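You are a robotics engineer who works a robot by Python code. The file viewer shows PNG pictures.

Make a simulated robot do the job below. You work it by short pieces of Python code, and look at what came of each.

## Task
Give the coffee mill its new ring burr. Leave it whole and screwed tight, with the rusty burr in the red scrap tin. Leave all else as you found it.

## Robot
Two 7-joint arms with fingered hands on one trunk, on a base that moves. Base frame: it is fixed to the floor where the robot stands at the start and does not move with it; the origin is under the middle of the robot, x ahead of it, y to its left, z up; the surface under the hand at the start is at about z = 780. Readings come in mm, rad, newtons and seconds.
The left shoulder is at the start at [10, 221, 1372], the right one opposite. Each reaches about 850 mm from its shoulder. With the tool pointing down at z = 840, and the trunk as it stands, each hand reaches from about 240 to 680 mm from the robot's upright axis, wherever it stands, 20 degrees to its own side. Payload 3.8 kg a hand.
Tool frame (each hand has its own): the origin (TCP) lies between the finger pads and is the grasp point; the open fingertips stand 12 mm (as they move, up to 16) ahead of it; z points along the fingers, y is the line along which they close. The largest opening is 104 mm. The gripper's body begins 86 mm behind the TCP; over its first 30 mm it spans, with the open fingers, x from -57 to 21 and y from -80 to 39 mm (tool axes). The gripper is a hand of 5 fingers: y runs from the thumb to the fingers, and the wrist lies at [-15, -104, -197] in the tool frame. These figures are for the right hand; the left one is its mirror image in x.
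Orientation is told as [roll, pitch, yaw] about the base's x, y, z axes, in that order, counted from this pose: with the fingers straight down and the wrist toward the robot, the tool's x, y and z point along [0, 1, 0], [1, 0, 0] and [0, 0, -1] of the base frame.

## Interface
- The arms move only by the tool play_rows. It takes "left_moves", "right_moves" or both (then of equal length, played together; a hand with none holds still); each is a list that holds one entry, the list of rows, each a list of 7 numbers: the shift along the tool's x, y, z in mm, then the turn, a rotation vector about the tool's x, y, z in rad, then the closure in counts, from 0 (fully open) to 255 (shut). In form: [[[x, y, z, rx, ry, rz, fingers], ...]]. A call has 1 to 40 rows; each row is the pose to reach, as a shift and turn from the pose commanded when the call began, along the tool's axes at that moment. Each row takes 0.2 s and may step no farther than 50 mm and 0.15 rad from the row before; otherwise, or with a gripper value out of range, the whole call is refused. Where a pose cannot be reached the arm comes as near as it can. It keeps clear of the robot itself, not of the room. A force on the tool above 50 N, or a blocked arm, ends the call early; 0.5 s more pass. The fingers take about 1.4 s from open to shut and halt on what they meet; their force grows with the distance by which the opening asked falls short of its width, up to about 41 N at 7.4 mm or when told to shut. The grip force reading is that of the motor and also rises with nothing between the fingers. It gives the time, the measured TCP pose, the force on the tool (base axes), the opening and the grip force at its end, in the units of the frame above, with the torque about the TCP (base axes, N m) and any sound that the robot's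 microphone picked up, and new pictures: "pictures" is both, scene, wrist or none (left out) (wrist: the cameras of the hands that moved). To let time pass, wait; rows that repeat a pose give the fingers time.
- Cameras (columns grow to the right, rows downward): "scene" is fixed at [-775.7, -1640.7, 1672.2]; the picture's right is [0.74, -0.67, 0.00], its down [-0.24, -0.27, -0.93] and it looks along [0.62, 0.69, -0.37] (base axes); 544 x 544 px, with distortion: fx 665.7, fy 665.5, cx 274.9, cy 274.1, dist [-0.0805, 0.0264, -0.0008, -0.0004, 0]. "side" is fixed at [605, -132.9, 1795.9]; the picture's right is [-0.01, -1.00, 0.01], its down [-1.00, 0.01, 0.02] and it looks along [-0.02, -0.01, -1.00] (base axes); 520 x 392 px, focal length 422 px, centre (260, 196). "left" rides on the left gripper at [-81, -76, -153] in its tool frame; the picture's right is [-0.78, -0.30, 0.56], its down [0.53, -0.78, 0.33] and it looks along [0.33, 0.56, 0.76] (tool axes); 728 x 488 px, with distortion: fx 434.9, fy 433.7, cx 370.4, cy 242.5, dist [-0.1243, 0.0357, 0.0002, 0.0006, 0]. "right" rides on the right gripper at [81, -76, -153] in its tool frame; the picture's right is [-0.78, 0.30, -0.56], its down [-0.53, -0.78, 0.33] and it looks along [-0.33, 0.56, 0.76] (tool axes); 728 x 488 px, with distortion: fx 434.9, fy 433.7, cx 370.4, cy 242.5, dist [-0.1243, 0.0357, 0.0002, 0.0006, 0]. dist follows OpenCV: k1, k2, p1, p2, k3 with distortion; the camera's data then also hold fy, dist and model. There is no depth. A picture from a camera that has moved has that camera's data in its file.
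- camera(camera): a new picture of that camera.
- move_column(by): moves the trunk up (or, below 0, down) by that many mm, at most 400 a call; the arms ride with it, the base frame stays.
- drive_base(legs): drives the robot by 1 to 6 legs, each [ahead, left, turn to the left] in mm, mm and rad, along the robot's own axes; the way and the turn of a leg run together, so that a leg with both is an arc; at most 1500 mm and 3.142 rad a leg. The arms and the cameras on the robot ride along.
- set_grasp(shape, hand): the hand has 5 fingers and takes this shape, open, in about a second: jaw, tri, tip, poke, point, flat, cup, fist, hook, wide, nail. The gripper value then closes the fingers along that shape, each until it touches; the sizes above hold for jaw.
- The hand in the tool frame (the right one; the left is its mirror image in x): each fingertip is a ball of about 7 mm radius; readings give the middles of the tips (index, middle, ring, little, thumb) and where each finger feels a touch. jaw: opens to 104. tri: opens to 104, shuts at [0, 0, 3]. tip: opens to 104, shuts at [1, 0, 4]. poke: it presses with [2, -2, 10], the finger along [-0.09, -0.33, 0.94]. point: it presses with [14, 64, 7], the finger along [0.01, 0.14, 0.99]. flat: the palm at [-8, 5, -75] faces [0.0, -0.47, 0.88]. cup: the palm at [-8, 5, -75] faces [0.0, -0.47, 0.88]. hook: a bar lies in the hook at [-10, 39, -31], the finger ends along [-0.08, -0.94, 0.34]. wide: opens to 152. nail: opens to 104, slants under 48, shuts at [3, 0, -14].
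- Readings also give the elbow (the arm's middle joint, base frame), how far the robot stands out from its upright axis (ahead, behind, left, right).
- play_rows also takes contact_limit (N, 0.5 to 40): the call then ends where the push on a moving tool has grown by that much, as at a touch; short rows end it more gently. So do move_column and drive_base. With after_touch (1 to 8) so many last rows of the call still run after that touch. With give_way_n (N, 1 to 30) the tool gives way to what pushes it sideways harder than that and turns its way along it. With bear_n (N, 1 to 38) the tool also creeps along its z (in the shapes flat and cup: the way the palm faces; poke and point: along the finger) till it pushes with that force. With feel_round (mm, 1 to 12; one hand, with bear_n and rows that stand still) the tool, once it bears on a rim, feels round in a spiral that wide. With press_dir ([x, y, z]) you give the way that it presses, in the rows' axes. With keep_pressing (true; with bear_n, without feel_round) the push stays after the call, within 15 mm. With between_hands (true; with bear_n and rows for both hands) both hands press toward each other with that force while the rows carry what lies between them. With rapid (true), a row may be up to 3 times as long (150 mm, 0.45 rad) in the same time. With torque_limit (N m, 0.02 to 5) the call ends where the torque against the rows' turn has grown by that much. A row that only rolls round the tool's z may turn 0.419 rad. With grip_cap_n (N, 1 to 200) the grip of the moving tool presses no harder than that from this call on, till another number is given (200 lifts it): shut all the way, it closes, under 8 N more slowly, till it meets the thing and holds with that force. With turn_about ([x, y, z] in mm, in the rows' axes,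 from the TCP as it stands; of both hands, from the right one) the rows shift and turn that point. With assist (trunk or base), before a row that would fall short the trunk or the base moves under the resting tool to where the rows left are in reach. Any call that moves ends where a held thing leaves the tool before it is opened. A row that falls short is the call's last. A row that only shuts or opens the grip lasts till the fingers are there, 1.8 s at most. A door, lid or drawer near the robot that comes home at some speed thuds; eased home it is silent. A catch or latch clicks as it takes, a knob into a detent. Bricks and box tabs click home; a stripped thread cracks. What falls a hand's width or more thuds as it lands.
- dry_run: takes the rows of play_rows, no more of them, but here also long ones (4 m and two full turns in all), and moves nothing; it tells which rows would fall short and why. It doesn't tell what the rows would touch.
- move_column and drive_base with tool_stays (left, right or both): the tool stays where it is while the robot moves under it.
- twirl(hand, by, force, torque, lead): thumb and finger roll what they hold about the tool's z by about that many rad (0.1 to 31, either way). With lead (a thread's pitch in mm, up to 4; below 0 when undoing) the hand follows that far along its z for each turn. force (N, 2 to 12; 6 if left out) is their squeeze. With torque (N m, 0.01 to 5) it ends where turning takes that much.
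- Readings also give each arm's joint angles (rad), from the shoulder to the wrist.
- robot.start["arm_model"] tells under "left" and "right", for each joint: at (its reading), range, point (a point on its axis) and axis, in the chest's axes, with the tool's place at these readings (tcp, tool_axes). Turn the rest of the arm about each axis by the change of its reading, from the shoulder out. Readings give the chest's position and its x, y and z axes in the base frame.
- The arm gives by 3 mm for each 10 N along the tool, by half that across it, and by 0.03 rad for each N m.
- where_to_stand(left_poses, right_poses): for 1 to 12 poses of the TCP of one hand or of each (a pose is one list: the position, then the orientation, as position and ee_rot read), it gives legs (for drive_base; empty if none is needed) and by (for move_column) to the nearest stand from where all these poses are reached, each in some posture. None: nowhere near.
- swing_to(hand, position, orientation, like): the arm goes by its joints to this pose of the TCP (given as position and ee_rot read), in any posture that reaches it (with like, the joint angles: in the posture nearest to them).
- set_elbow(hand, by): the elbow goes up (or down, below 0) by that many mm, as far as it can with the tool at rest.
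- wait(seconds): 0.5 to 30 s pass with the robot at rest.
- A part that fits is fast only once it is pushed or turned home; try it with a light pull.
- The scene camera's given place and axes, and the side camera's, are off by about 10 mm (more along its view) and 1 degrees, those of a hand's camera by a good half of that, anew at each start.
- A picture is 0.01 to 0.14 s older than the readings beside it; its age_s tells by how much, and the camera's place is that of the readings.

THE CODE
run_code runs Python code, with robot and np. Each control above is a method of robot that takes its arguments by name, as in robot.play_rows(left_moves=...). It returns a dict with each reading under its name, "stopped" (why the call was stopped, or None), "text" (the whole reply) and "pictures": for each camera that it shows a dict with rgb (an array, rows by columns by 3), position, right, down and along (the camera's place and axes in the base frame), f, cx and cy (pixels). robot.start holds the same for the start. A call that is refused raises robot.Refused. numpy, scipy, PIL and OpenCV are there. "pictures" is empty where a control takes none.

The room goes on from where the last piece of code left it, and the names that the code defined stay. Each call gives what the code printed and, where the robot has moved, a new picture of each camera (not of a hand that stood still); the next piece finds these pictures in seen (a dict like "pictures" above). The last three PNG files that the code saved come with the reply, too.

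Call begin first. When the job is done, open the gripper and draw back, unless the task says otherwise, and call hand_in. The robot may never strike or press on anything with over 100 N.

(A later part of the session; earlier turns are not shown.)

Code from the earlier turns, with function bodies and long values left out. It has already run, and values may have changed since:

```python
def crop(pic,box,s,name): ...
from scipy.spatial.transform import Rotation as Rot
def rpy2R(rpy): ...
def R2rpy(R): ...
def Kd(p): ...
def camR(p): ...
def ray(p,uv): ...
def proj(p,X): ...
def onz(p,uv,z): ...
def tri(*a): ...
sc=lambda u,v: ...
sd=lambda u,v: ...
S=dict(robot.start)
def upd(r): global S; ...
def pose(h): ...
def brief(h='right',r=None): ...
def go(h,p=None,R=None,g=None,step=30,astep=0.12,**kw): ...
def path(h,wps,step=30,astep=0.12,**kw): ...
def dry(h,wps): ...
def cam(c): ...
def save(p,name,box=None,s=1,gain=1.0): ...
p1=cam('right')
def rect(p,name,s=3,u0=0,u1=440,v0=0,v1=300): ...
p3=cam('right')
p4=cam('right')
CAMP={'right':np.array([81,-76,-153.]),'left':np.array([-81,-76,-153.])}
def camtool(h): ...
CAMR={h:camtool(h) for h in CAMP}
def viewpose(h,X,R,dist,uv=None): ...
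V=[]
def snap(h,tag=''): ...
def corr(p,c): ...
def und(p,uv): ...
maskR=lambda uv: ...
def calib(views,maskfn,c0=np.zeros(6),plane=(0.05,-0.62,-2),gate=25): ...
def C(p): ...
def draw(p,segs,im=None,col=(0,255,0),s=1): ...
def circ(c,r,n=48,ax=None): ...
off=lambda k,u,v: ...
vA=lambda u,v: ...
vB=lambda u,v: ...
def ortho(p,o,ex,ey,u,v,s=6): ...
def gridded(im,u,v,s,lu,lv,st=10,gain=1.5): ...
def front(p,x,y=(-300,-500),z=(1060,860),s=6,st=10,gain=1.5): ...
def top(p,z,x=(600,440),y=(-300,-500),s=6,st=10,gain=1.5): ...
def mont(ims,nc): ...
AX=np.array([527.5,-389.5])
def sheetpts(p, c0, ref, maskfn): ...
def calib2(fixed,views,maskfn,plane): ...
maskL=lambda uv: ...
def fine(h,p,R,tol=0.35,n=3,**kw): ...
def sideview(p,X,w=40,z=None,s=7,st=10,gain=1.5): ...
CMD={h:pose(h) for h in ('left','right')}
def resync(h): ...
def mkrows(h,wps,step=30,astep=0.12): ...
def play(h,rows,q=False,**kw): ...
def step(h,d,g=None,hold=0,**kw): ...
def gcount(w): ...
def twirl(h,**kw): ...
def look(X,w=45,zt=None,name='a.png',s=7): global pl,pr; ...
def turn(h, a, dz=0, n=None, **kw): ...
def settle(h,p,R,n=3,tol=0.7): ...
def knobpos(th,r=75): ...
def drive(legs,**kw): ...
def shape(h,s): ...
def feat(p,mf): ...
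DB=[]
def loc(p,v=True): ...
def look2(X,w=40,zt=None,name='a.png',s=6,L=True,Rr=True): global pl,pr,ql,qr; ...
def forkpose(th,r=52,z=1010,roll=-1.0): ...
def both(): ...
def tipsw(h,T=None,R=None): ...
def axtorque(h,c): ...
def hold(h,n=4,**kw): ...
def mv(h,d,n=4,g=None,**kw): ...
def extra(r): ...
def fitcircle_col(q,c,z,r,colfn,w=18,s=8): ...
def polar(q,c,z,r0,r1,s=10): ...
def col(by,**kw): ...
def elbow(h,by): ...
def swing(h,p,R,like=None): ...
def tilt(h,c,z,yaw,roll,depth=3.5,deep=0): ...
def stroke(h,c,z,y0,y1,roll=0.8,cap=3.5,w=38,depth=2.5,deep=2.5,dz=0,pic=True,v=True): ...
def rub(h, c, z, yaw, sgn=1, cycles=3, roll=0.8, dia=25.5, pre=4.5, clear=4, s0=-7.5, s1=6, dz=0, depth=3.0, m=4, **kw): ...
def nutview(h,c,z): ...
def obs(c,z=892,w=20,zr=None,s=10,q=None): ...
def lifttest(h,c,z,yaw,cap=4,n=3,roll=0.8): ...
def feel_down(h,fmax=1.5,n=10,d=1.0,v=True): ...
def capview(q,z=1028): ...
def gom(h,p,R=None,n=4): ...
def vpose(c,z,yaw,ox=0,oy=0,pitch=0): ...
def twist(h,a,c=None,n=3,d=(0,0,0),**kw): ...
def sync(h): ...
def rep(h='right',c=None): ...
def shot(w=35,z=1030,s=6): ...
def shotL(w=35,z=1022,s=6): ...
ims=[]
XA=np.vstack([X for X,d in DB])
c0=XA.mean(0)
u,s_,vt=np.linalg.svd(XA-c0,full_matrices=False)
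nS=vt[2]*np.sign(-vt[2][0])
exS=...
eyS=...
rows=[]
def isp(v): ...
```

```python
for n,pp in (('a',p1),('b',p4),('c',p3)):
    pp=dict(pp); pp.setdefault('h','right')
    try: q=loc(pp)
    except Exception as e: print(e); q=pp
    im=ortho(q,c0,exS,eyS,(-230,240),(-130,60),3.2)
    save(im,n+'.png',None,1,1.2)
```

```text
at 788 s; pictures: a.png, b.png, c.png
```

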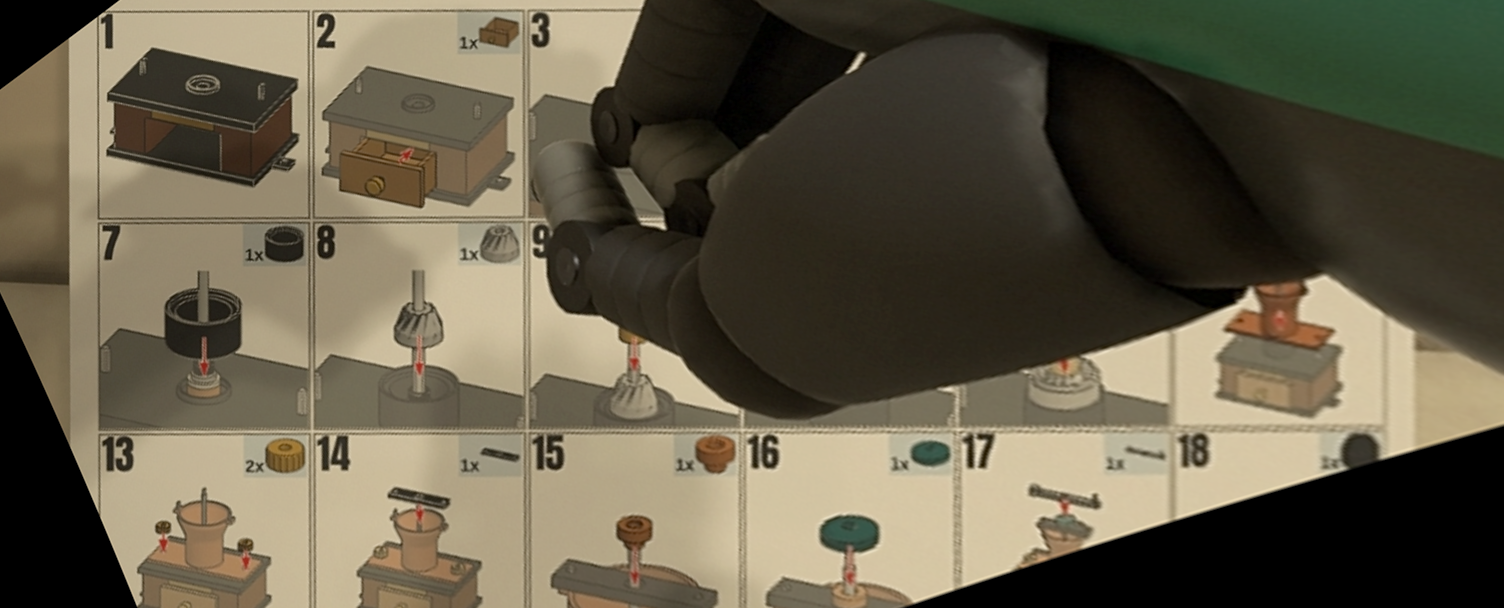

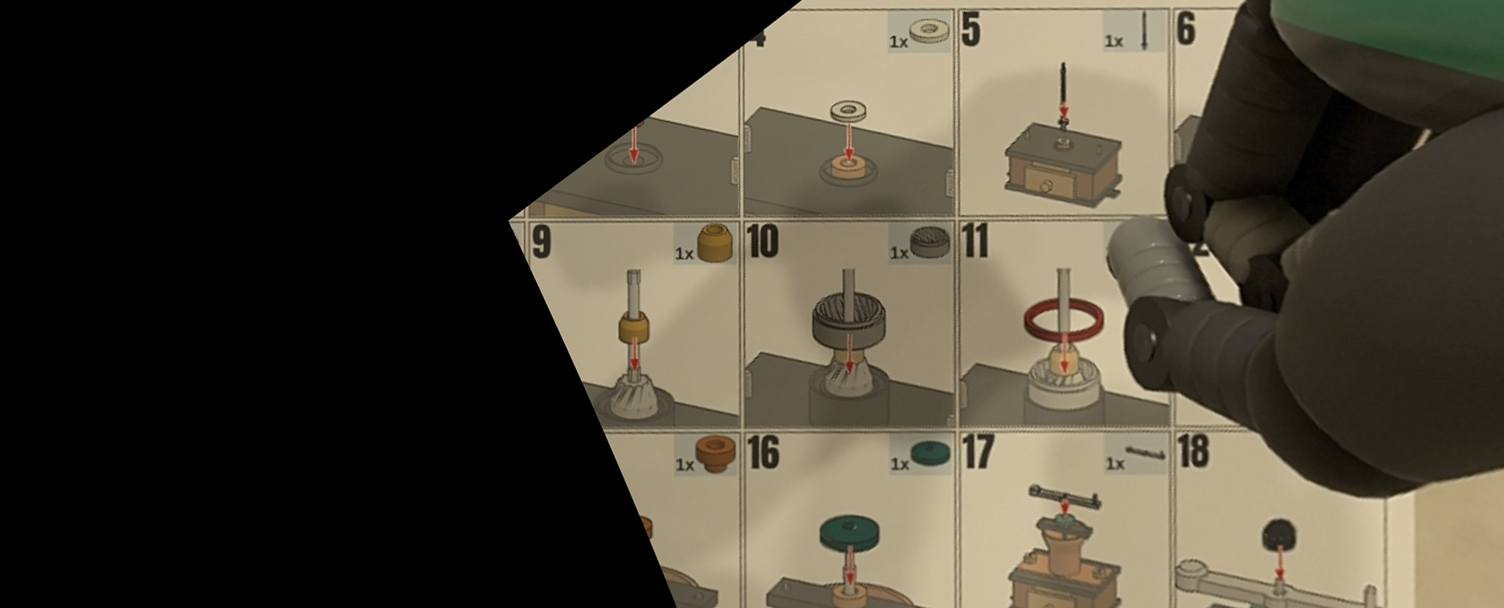

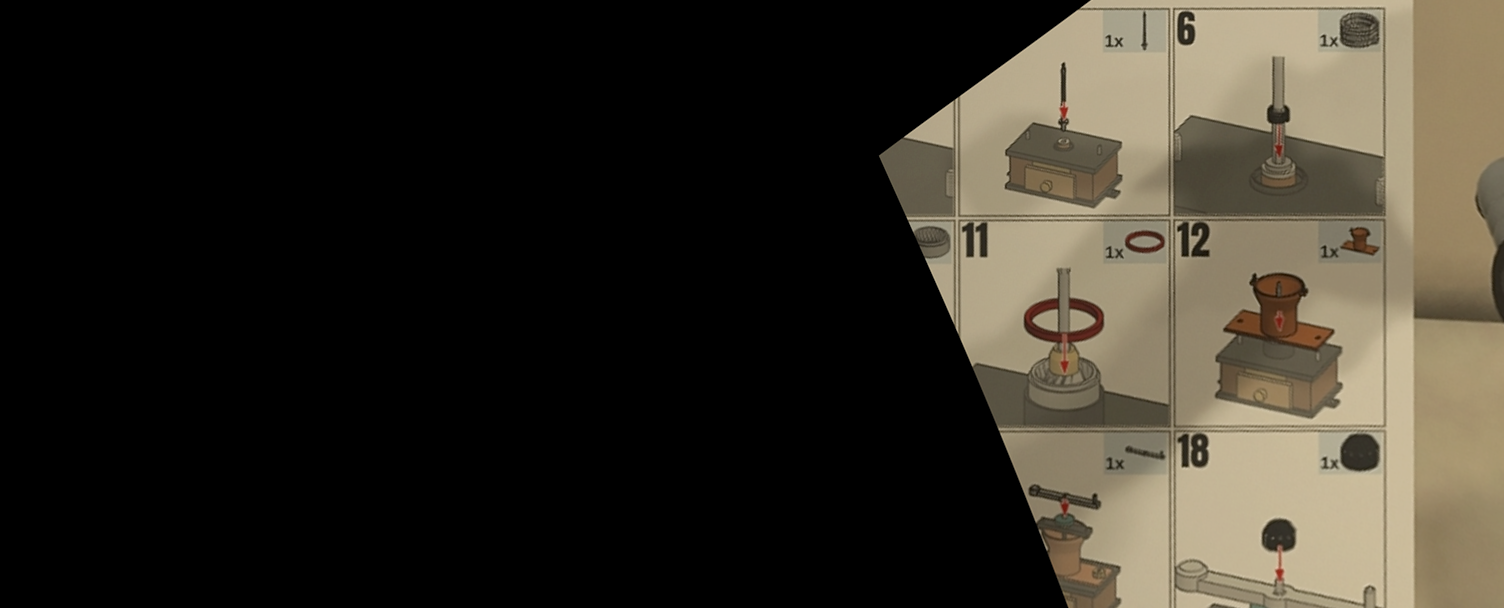

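```python
def lq(pp):
    pp=dict(pp); pp.setdefault('h','right'); return loc(pp)
q1,q4,q3=lq(p1),lq(p4),lq(p3)
def panel(q,n,s=8):
    i=(n-1)%6; j=(n-1)//6; u0=-199+67.2*i; v0=-127+66*j
    return ortho(q,c0,exS,eyS,(u0,u0+66),(v0,v0+65),s)
ims=[panel(q4,4),panel(q4,5),panel(q3,6),panel(q1,7),panel(q1,8),panel(q4,9)]
save(mont(ims,3),'a.png',None,1,1.3)
```

```text
at 788 s; pictures: a.png
```

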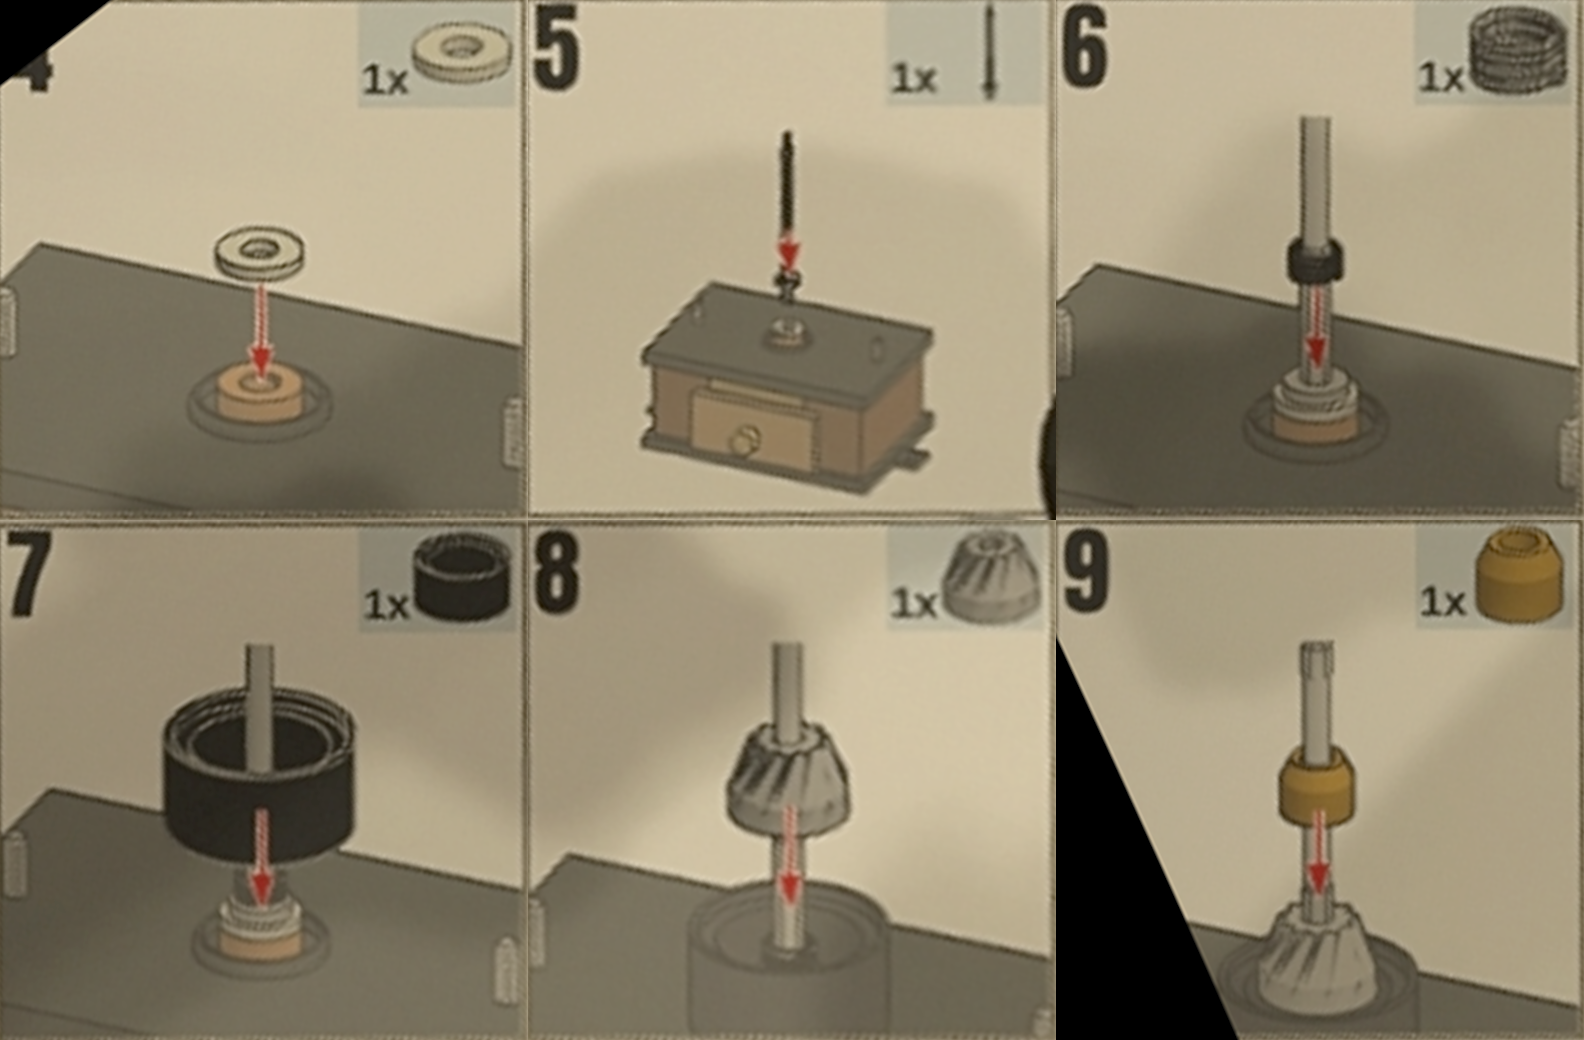

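```python
mv('left',[-10,1,3],n=2); mv('left',[-20,3,8],n=2); mv('left',[-20,3,10],n=2)
print(CAMP, CAMR)
```

```text
d [-10   1   3] p [517.8, -391.1, 1029.9] Fm None M [0.03, 0.02, -0.01] gap 37.2 0.0 
  d [-20   3   8] p [497.0, -386.3, 1038.3] Fm None M [-0.01, 0.0, -0.05] gap 36.6 0.1 
  d [-20   3  10] p [476.8, -383.5, 1046.1] Fm None M [0.01, -0.03, 0.0] gap 36.6 0.1 
{'right': array([  81.,  -76., -153.]), 'left': array([ -81.,  -76., -153.])} {'right': array([[-0.78, -0.53, -0.33],
       [ 0.3 , -0.78,  0.56],
       [-0.56,  0.33,  0.76]]), 'left': array([[-0.78,  0.54,  0.33],
       [-0.3 , -0.78,  0.55],
       [ 0.56,  0.33,  0.76]])}
at 791 s; pictures: scene, left, side
```

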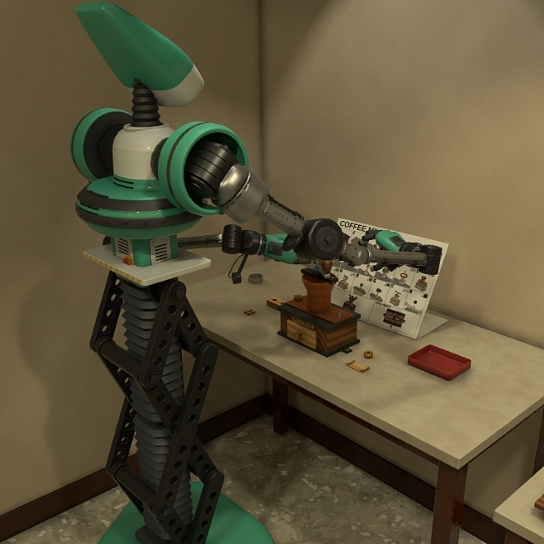

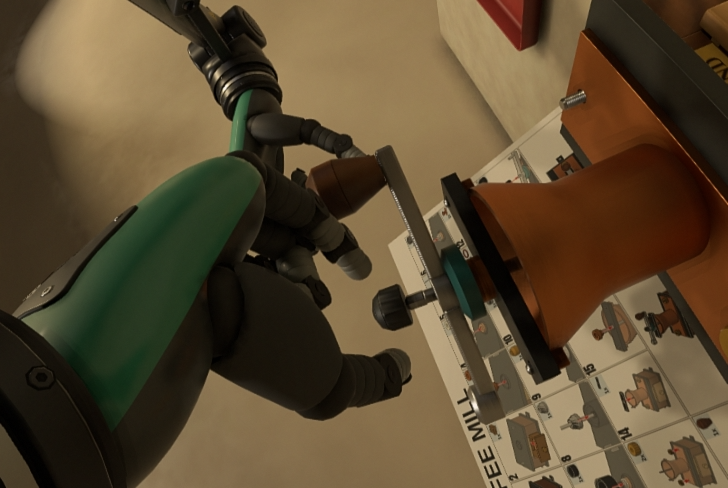

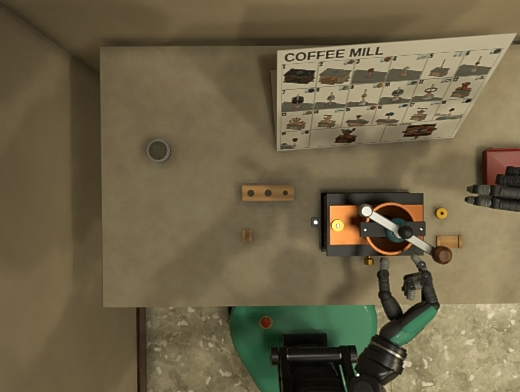

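```python
def cand(h,X,rpy,dist,uv=None):
    R=rpy2R(rpy); T=viewpose(h,X,R,dist,uv); c=T+R@CAMP[h]; d=c-np.array(X)
    print(h,rpy,'TCP',T.round(),'cam',c.round(),'az %.0f el %.0f'%(np.degrees(np.arctan2(d[1],-d[0])),np.degrees(np.arcsin(d[2]/np.linalg.norm(d)))))
    return T,R
X=[AX[0],AX[1],950]
for rpy in ([0.8,0,-1.44],[0.7,0,-1.44],[0.7,0,-1.6],[0.6,0,-1.3]): cand('left',X,rpy,240,(560,240))
for rpy in ([0,-0.3,1.4],[0,-0.3,1.0],[0,-0.2,0.6],[0,-0.3,0.2],[0,-0.1,1.0]): cand('right',X,rpy,230,(190,260))
```

```text
left [0.8, 0, -1.44] TCP [ 534. -371. 1057.] cam [ 359. -317. 1105.] az 23 el 40
left [0.7, 0, -1.44] TCP [ 545. -369. 1055.] cam [ 376. -315. 1120.] az 26 el 45
left [0.7, 0, -1.6] TCP [ 548. -372. 1055.] cam [ 389. -292. 1120.] az 35 el 45
left [0.6, 0, -1.3] TCP [ 552. -364. 1053.] cam [ 384. -332. 1133.] az 22 el 50
right [0, -0.3, 1.4] TCP [ 596. -428. 1005.] cam [ 496. -531. 1129.] az -77 el 51
right [0, -0.3, 1.0] TCP [ 575. -452. 1005.] cam [ 443. -507. 1129.] az -54 el 51
right [0, -0.2, 0.6] TCP [ 552. -462. 1007.] cam [ 419. -455. 1142.] az -31 el 57
right [0, -0.3, 0.2] TCP [ 516. -467. 1005.] cam [ 384. -411. 1129.] az -9 el 51
right [0, -0.1, 1.0] TCP [ 581. -442. 1009.] cam [ 464. -475. 1154.] az -53 el 62
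at 791 s; pictures: none, as the robot has not moved
```

```python
go('left',[476,-370,1105],q=True)
T,R=cand('left',X,[0.7,0,-1.75],300,(560,240)); go('left',T,R); pa=snap('left'); qa=loc(pa)
T,R=cand('left',X,[0.7,0,-0.9],300,(560,240)); go('left',T,R); pb=snap('left'); qb=loc(pb)
print(S['left_joint angles'])
save(mont([sideview(q,[*AX,975],70,s=6,gain=2) for q in (qa,qb)],2),'a.png')
```

```text
left [0.7, 0, -1.75] TCP [ 520. -346. 1098.] cam [ 375. -243. 1163.] az 44 el 45
t=793.6 left p=[519.9, -345.5, 1097.6] rot=[0.704, -0.005, -1.749] F=[1.1, 0.9, -0.4] M=[0.03, 0.01, 0.02] gap=36.6 gf=0.1 stop=None
left n 2557 E [0.7  0.55 0.35] rot [-1.    0.7   1.04] tcp [ 519.2  -346.05 1097.25]
left [0.7, 0, -0.9] TCP [ 490. -367. 1098.] cam [ 317. -407. 1163.] az -5 el 45
t=795.7 left p=[490.3, -366.6, 1098.6] rot=[0.706, -0.004, -0.9] F=[-0.9, -0.7, 0.0] M=[0.0, -0.01, 0.01] gap=36.6 gf=0.0 stop=None
left n 2222 E [-0.05  0.56 -0.39] rot [-1.68 -0.48 -0.2 ] tcp [ 490.35 -367.16 1098.99]
[0.55, 0.099, -1.051, 1.906, -0.183, -1.504, -0.054]
at 796 s; pictures: scene, left, side, a.png
```

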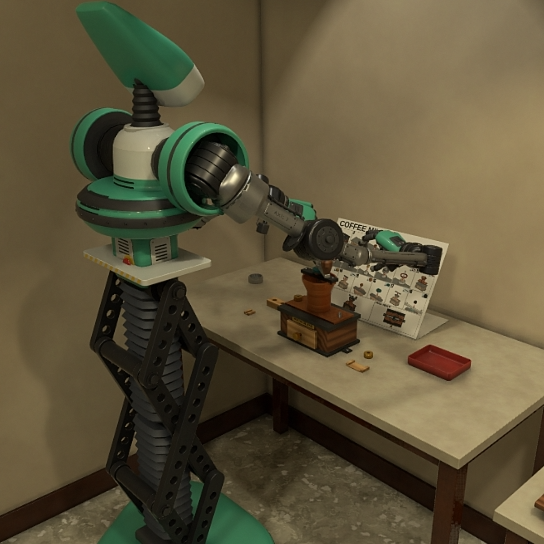

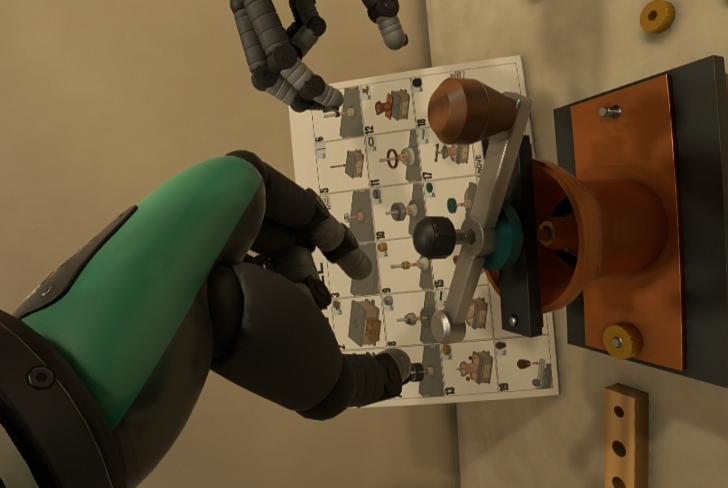

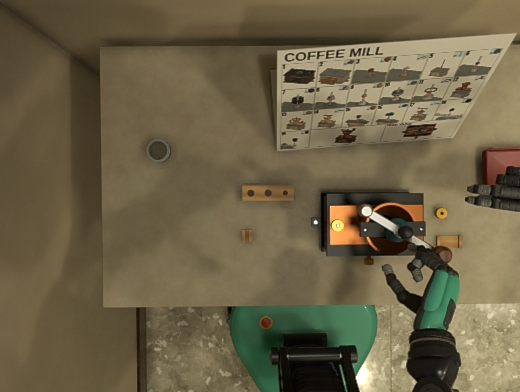

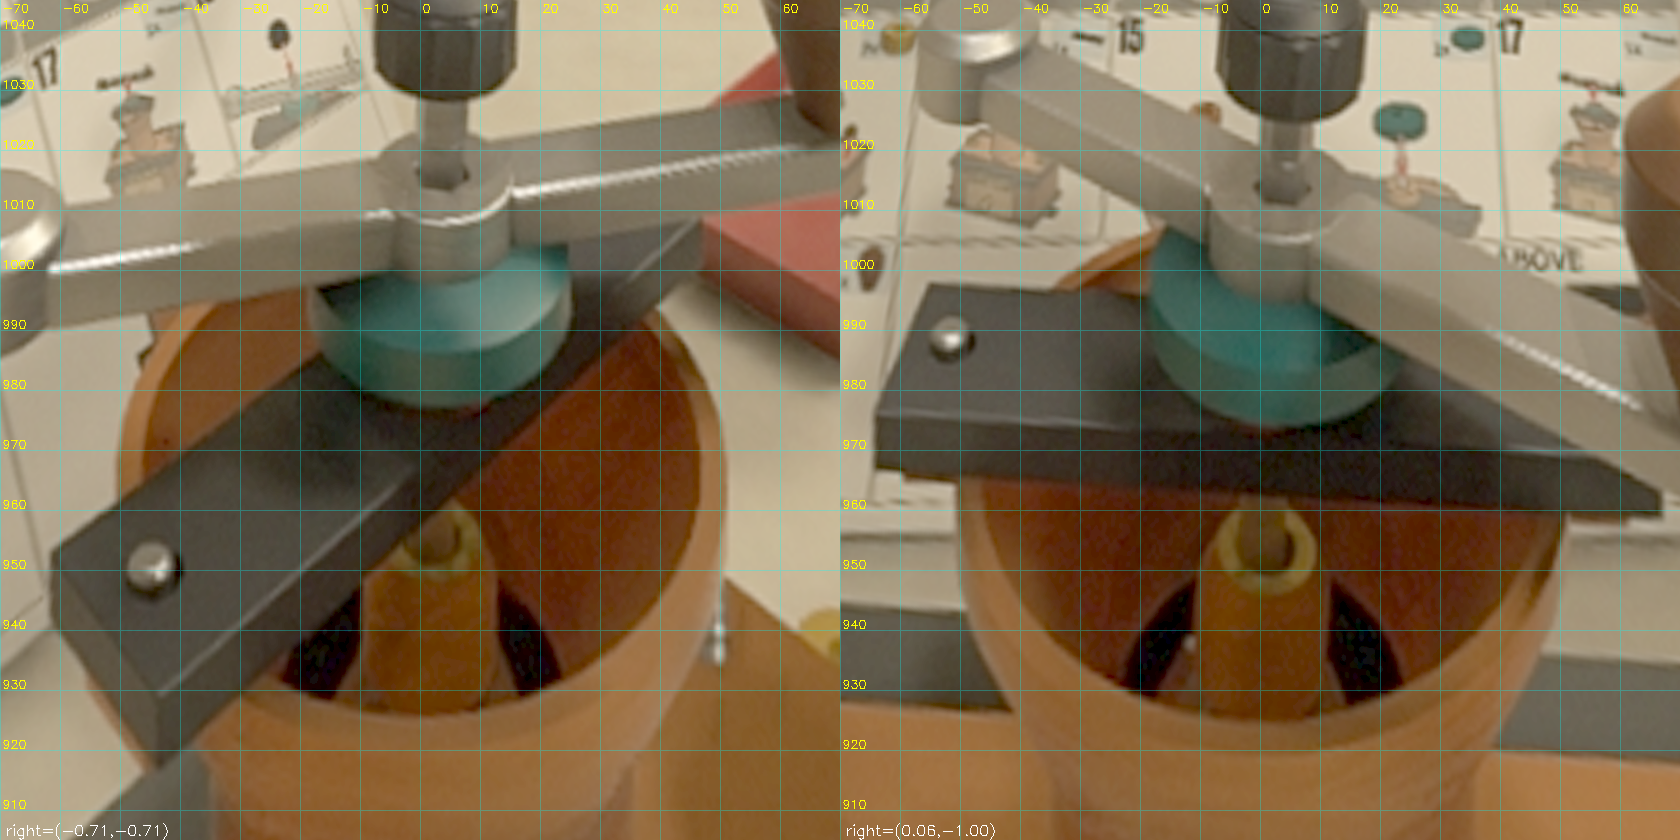

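```python
im=top(qb,1057,(560,440),(-400,-520),5); im2=top(qa,1057,(560,440),(-400,-520),5)
save(mont([im,im2],2),'a.png')
for th in (-0.7,-0.6,-0.5,0,0.2): print(th,knobpos(th))
```

```text
-0.7 [ 479.18 -446.86]
-0.6 [ 485.15 -451.4 ]
-0.5 [ 491.54 -455.32]
0 [ 527.5 -464.5]
0.2 [ 542.4 -463. ]
at 796 s; pictures: a.png
```

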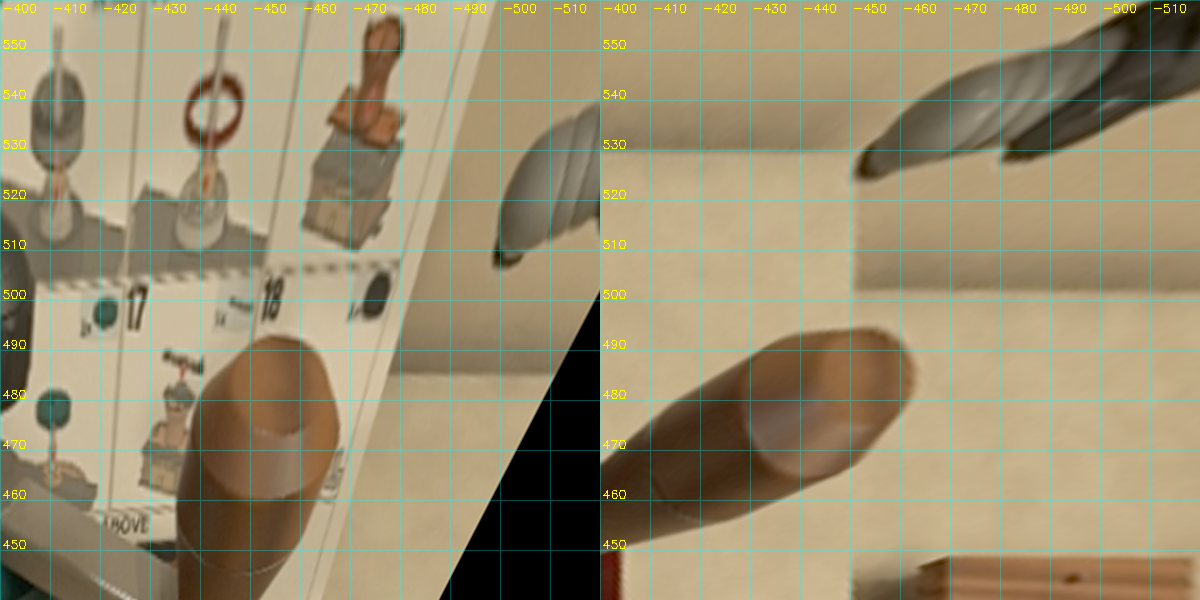

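```python
CT=np.array([526.7,-394.0])
def arc(th,r=77,c=None): return (CT if c is None else c)+r*np.array([np.sin(th),-np.cos(th)])
T,R=tilt('left',arc(-1.1),1095,-1.6,-0.7); go('left',T,R,g=gcount(4),q=True)
T,R=tilt('left',arc(-1.1),1043,-1.6,-0.7); go('left',T,R,step=15,contact_limit=4)
r=path('left',[tilt('left',arc(t),1043,-1.6,-0.7) for t in np.arange(-1.05,-0.2,0.04)]+[tilt('left',arc(-0.22),1043,-1.6,-0.7)]*2)
mv('left',[-20,5,10],n=2)
```

```text
t=800.0 left p=[455.1, -428.9, 1045.8] rot=[0.703, -0.001, -1.596] F=[0.6, 0.5, 0.2] M=[0.0, 0.02, 0.02] gap=4.8 gf=0.0 stop=None
t=804.8 left p=[508.3, -469.8, 1045.0] rot=[0.696, 0.004, -1.598] F=[0.9, -0.1, -0.6] M=[-0.01, -0.01, 0.02] gap=4.8 gf=0.2 stop=None
  d [-20   5  10] p [487.3, -464.0, 1054.4] Fm None M [0.02, 0.03, 0.02] gap 4.8 0.0
at 806 s; pictures: scene, left, side
```

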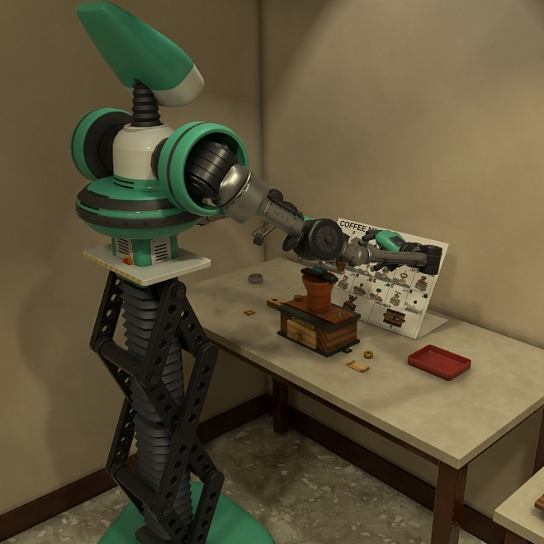

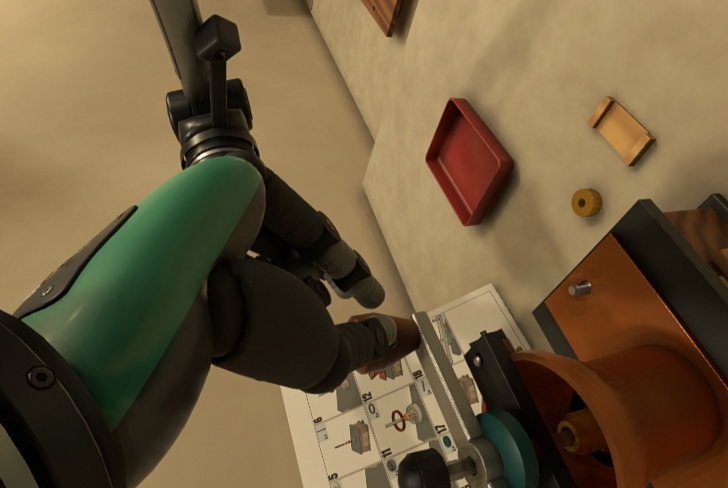

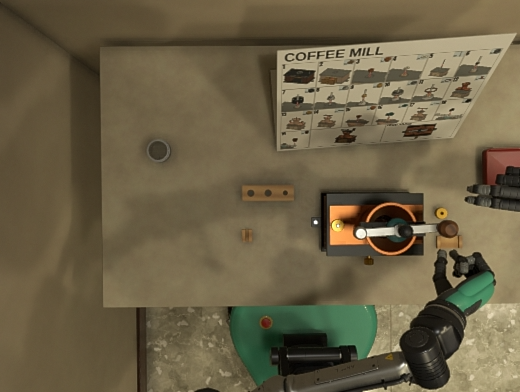

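```python
T,R=tilt('left',[462,-388],1055,-1.6,-1.25); go('left',T,R,g=gcount(40),q=True); brief('left')
X=[AX[0],AX[1],985]
for rpy in ([0,-0.5,0.8],[0,-0.55,1.0],[0,-0.6,0.9]): 
    for uv in ((190,260),(120,260)): cand('right',X,rpy,270,uv)
```

```text
t=807.2 left p=[457.9, -388.3, 1056.6] rot=[1.248, 0.001, -1.607] F=[0.3, 0.4, -0.6] M=[-0.01, -0.01, -0.03] gap=36.5 gf=0.1 stop=None
right [0, -0.5, 0.8] TCP [ 532. -489. 1059.] cam [ 377. -533. 1157.] az -44 el 40
right [0, -0.5, 0.8] TCP [ 562. -500. 1072.] cam [ 407. -545. 1170.] az -52 el 43
right [0, -0.55, 1.0] TCP [ 550. -489. 1056.] cam [ 404. -567. 1146.] az -55 el 37
right [0, -0.55, 1.0] TCP [ 581. -495. 1069.] cam [ 435. -573. 1160.] az -63 el 40
right [0, -0.6, 0.9] TCP [ 538. -493. 1052.] cam [ 382. -560. 1135.] az -49 el 34
right [0, -0.6, 0.9] TCP [ 568. -503. 1066.] cam [ 412. -570. 1150.] az -57 el 38
at 807 s; pictures: scene, left, side
```

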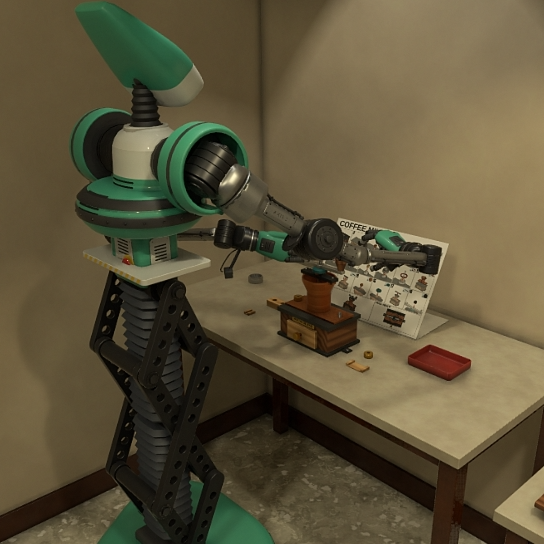

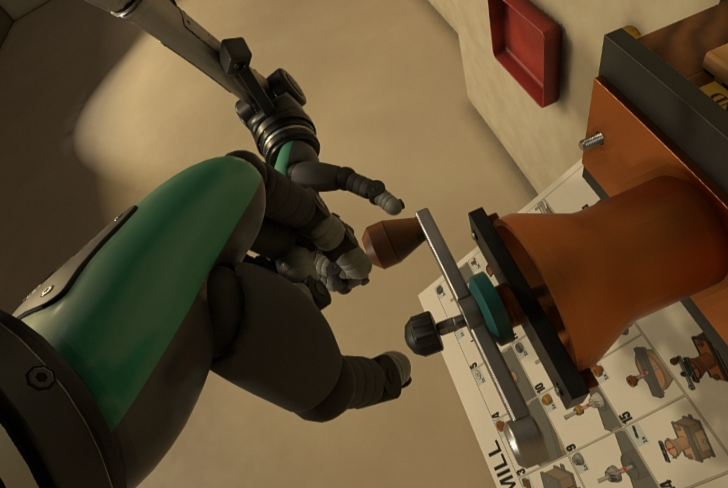

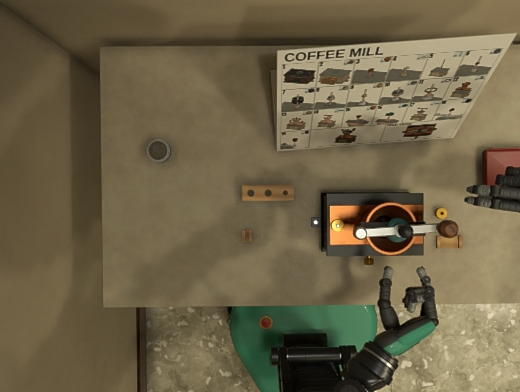

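```python
T,R=cand('right',X,[0,-0.55,0.9],300,(160,260))
go('right',[588,-525,1085],q=True); go('right',T,R); print(S['right_joint angles'])
pr=snap('right'); qr=loc(pr); pl=snap('left'); ql=loc(pl)
def tall(q,w=25,z=(1058,935),s=7,gain=2): return sideview(q,[*AX,1000],w,z=z,s=s,st=5,gain=gain)
save(mont([tall(ql),tall(qr)],2),'a.png')
```

```text
right [0, -0.55, 0.9] TCP [ 539. -514. 1081.] cam [ 386. -577. 1171.] az -53 el 38
t=810.2 right p=[539.4, -513.9, 1080.0] rot=[0.006, -0.553, 0.9] F=[-0.5, 0.3, -0.4] M=[-0.01, -0.02, -0.01] gap=51.2 gf=0.1 stop=None
[0.086, 0.515, 0.089, 1.759, 1.473, -1.094, -0.981]
right n 2837 E [ 0.25 -1.13  0.24] rot [-1.34  1.62  0.23] tcp [ 539.15 -512.77 1079.76]
left n 1528 E [ 1.48 -0.26  1.12] rot [-1.41  0.08  1.38] tcp [ 456.72 -388.24 1055.08]
at 810 s; pictures: scene, right, side, a.png
```

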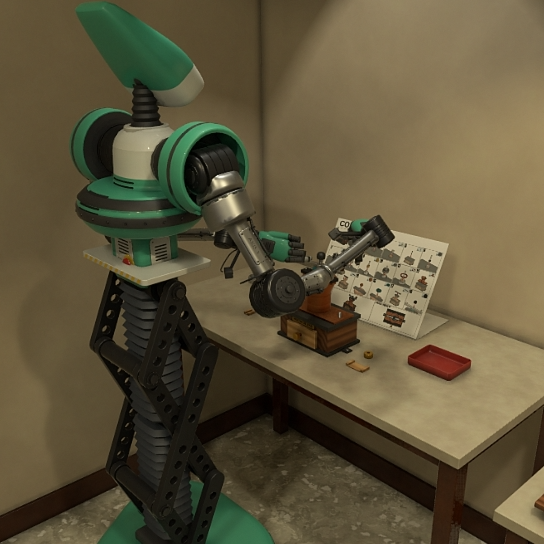

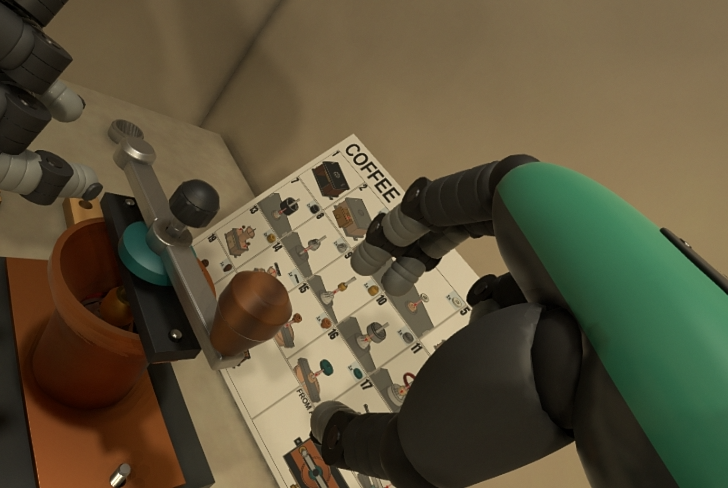

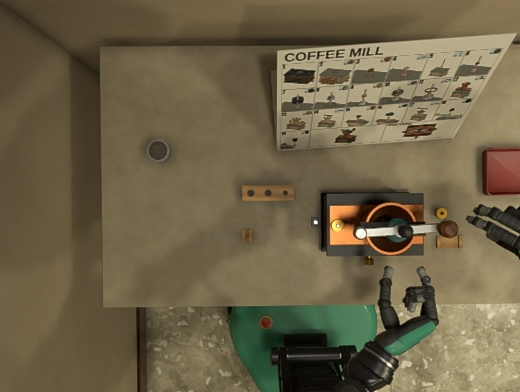

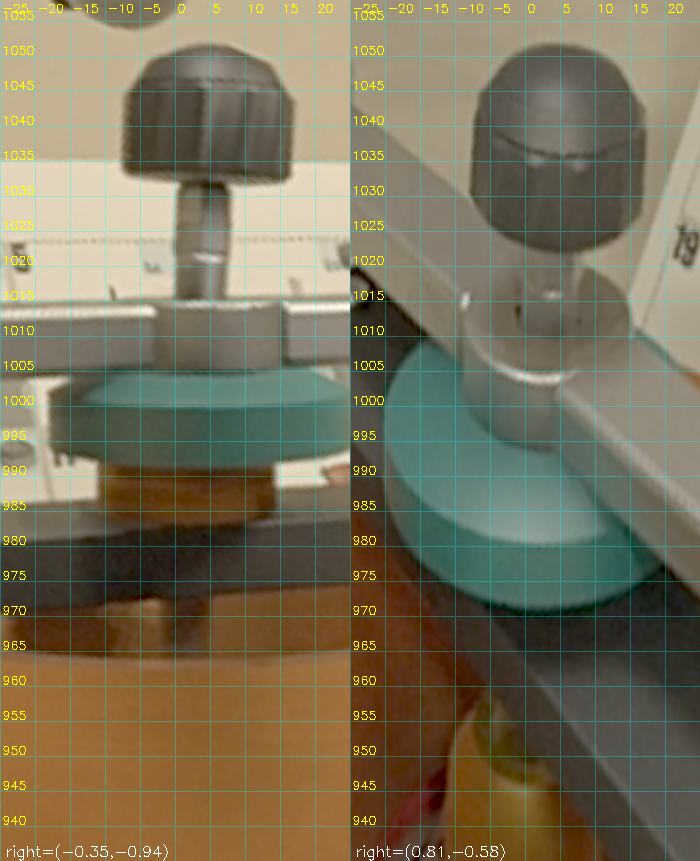

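```python
NC=np.array([529.3,-395.1])
T,R=tilt('left',NC+[-25,0],1040,-1.6,-1.25,3.2); go('left',T,R,q=True)
T,R=tilt('left',NC,1038.5,-1.6,-1.25,3.2); go('left',T,R,step=10,contact_limit=4); go('left',T,R)
def both(w=30,z=(1058,940),s=6,name='a.png'):
    global pl,pr,ql,qr
    pl=snap('left'); ql=loc(pl,False); pr=snap('right'); qr=loc(pr,False)
    im=mont([tall(ql,w,z,s),tall(qr,w,z,s)],2)
    if name: save(im,name)
    return im
both(40); print(T,ql.get('wp'),S['left_fingertips'])
```

```text
t=812.6 left p=[527.1, -395.6, 1039.4] rot=[1.247, -0.001, -1.594] F=[-0.4, 0.1, 0.4] M=[0.0, 0.02, 0.02] gap=36.5 gf=0.1 stop=None
t=813.1 left p=[526.3, -395.9, 1039.7] rot=[1.247, -0.001, -1.594] F=[0.2, -0.6, 0.6] M=[0.02, 0.03, 0.05] gap=36.5 gf=0.1 stop=None
[ 526.26 -395.01 1039.51] [ 525.58 -396.58 1039.24] [[0.2, 27.1, 4.2], [8.8, -4.4, -45.9], [24.6, -7.5, -55.3], [36.5, -8.3, -62.0], [-0.4, -28.6, 3.2]]
at 813 s; pictures: scene, left, side, a.png
```

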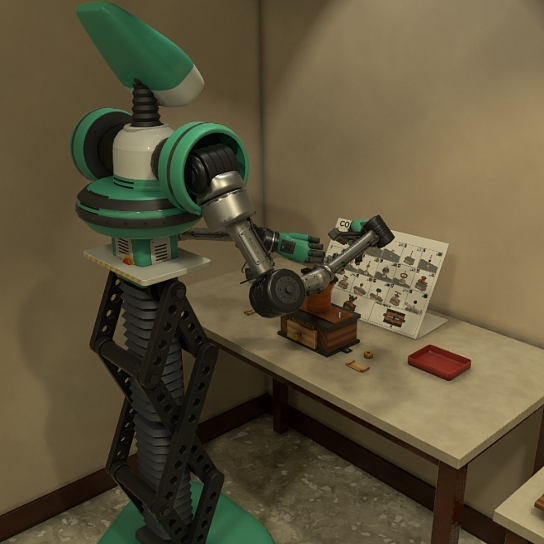

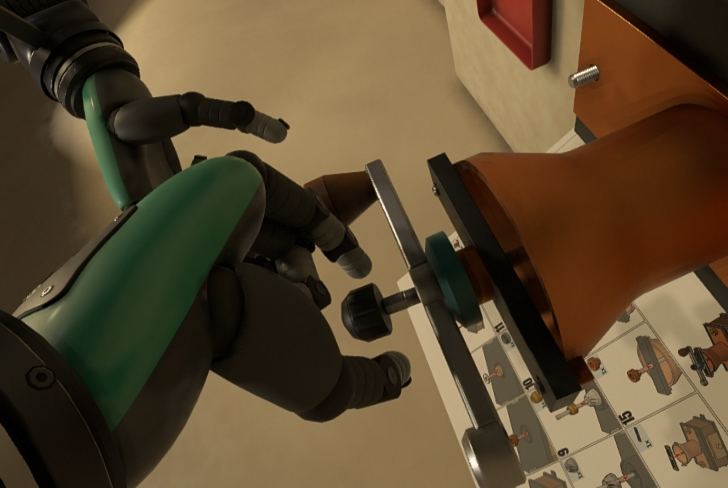

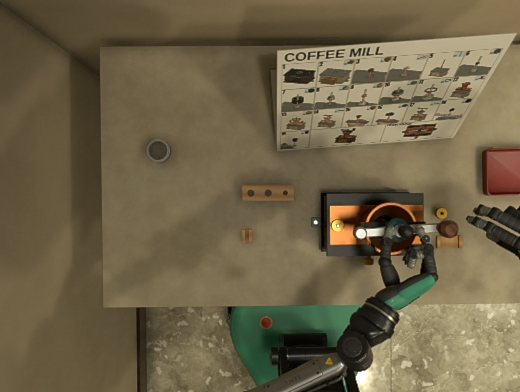

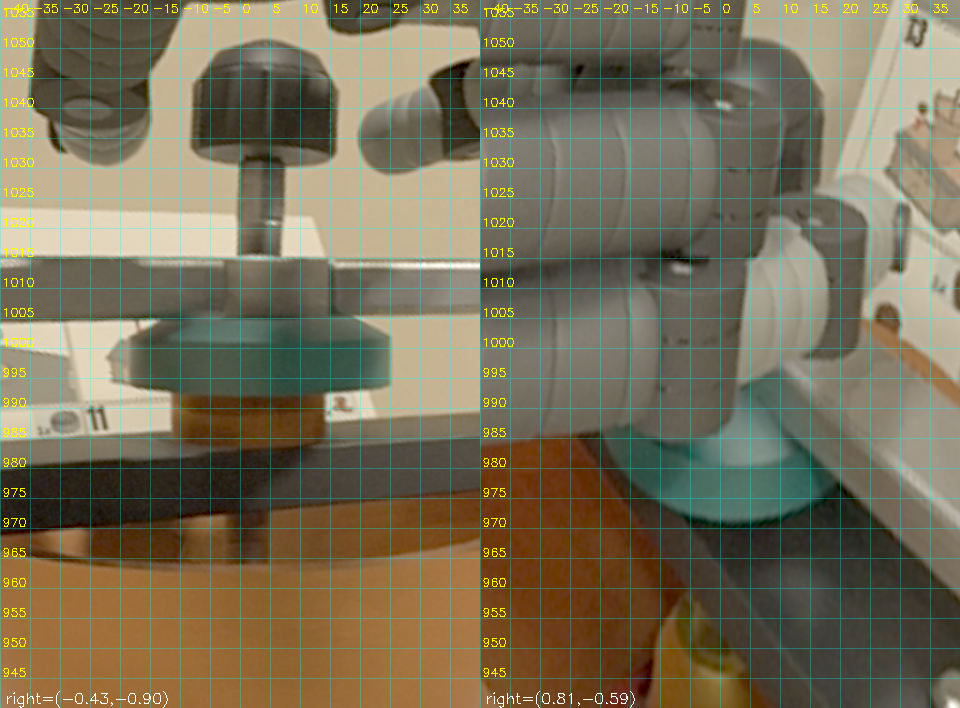

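```python
mv('left',[0.7,-1,0]); 
r=mv('left',[0,0,0],g=255,grip_cap_n=3.5); print(r.get('left_touch'),r.get('left_fingertips'))
ims=[both(22,name=None)]
mv('left',[0,0,1.5]); mv('left',[0,0,1.5]); print(S['left_touch'])
ims.append(both(22,name=None)); save(mont(ims,2),'a.png')
```

```text
d [ 0.7 -1.   0. ] p [526.0, -395.3, 1040.6] Fm [-0.12, -0.04, -0.33] M [0.01, 0.01, 0.01] gap 36.5 0.0 
  d [0 0 0] p [526.0, -395.4, 1040.5] Fm [0.31, -0.12, 0.09] M [0.0, -0.01, 0.01] gap 17.8 3.6 
[[0.1, 12.6, 4.3], None, None, None, [0.3, -12.5, 3.5]] [[-0.1, 16.7, 3.9], [8.3, -3.2, -52.9], [24.9, -5.4, -61.1], [36.7, -7.0, -67.2], [-0.5, -17.9, 3.7]]
  d [0.  0.  1.5] p [526.2, -395.5, 1040.9] Fm [0.24, 0.19, -0.51] M [0.04, 0.01, 0.03] gap 17.9 3.7 
  d [0.  0.  1.5] p [526.0, -395.3, 1041.7] Fm [-0.22, -0.1, -2.7] M [0.05, 0.02, 0.03] gap 17.7 3.3 
[[-0.3, 11.8, 3.5], None, None, None, [-1.0, -12.3, 3.0]]
at 818 s; pictures: scene, left, side, a.png
```

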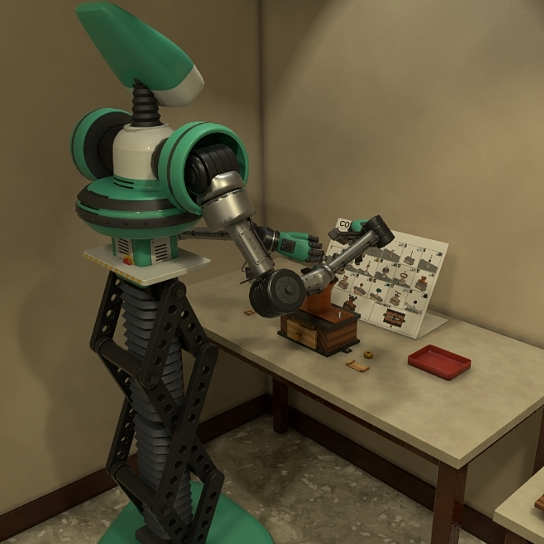

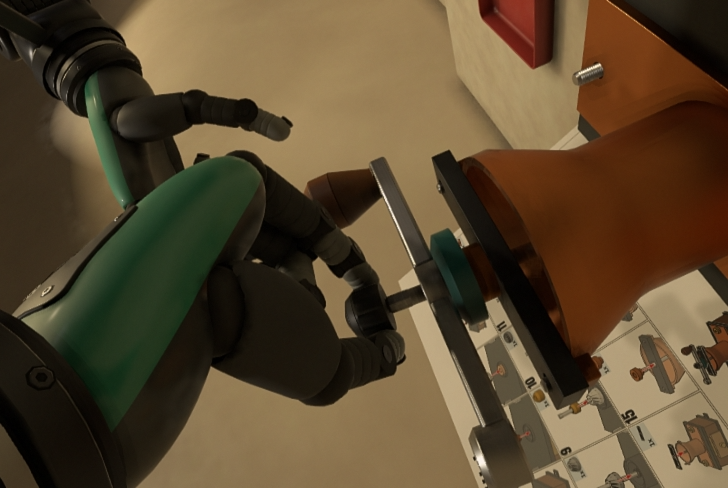

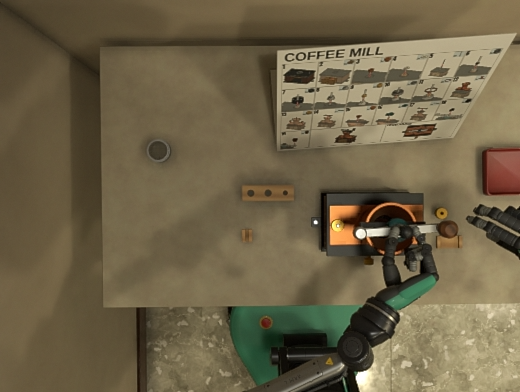

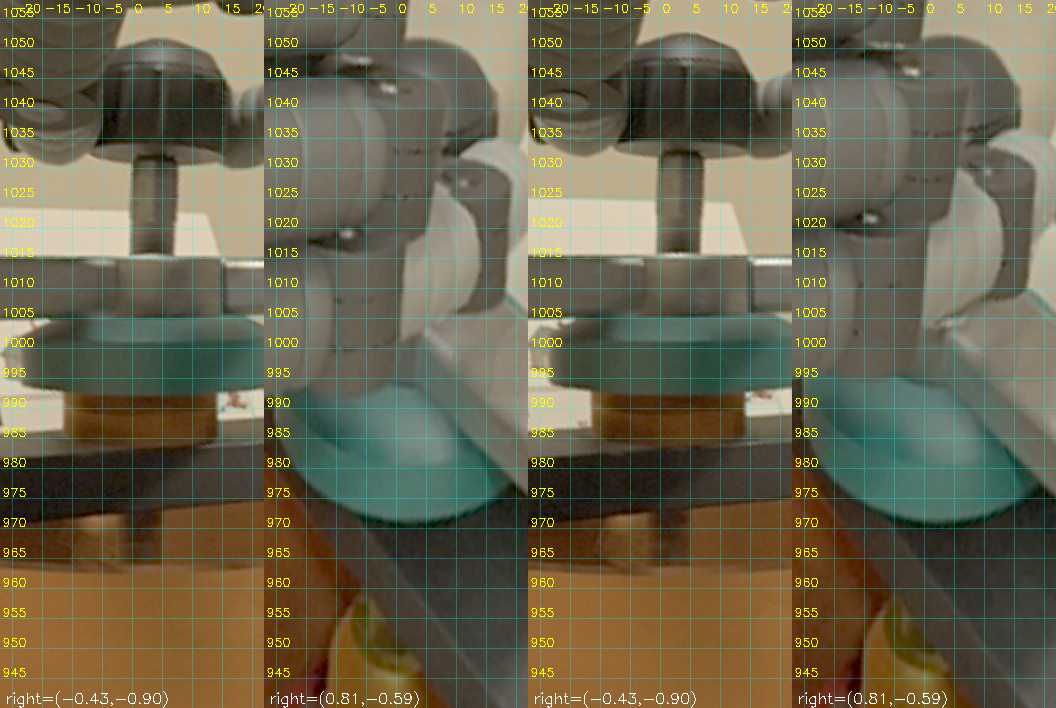

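```python
def rotabout(h,rv,c,d=(0,0,0),n=4,**kw):
    p,R=CMD[h]; Q=Rot.from_rotvec(rv).as_matrix(); c=np.array(c,float)
    rows=mkrows(h,[(c+Q@(p-c)+np.array(d),Q@R)],astep=0.149)
    r=play(h,rows+[rows[-1]]*(n-1),q=True,**kw); print('  p',S[h+'_position'],S[h+'_ee_rot'],'Fm',r.get(h+'_mean force'),'gap',S[h+'_finger_gap'],r['stopped'] or ''); return r
rotabout('left',[-0.036,-0.01,0],[529,-395,1039],d=[-1.2,4.0,0.7])
both(22)
```

```text
p [526.0, -391.5, 1043.8] [1.262, -0.037, -1.603] Fm [0.5, -0.31, -2.27] gap 17.7
at 819 s; pictures: scene, left, side, a.png
```

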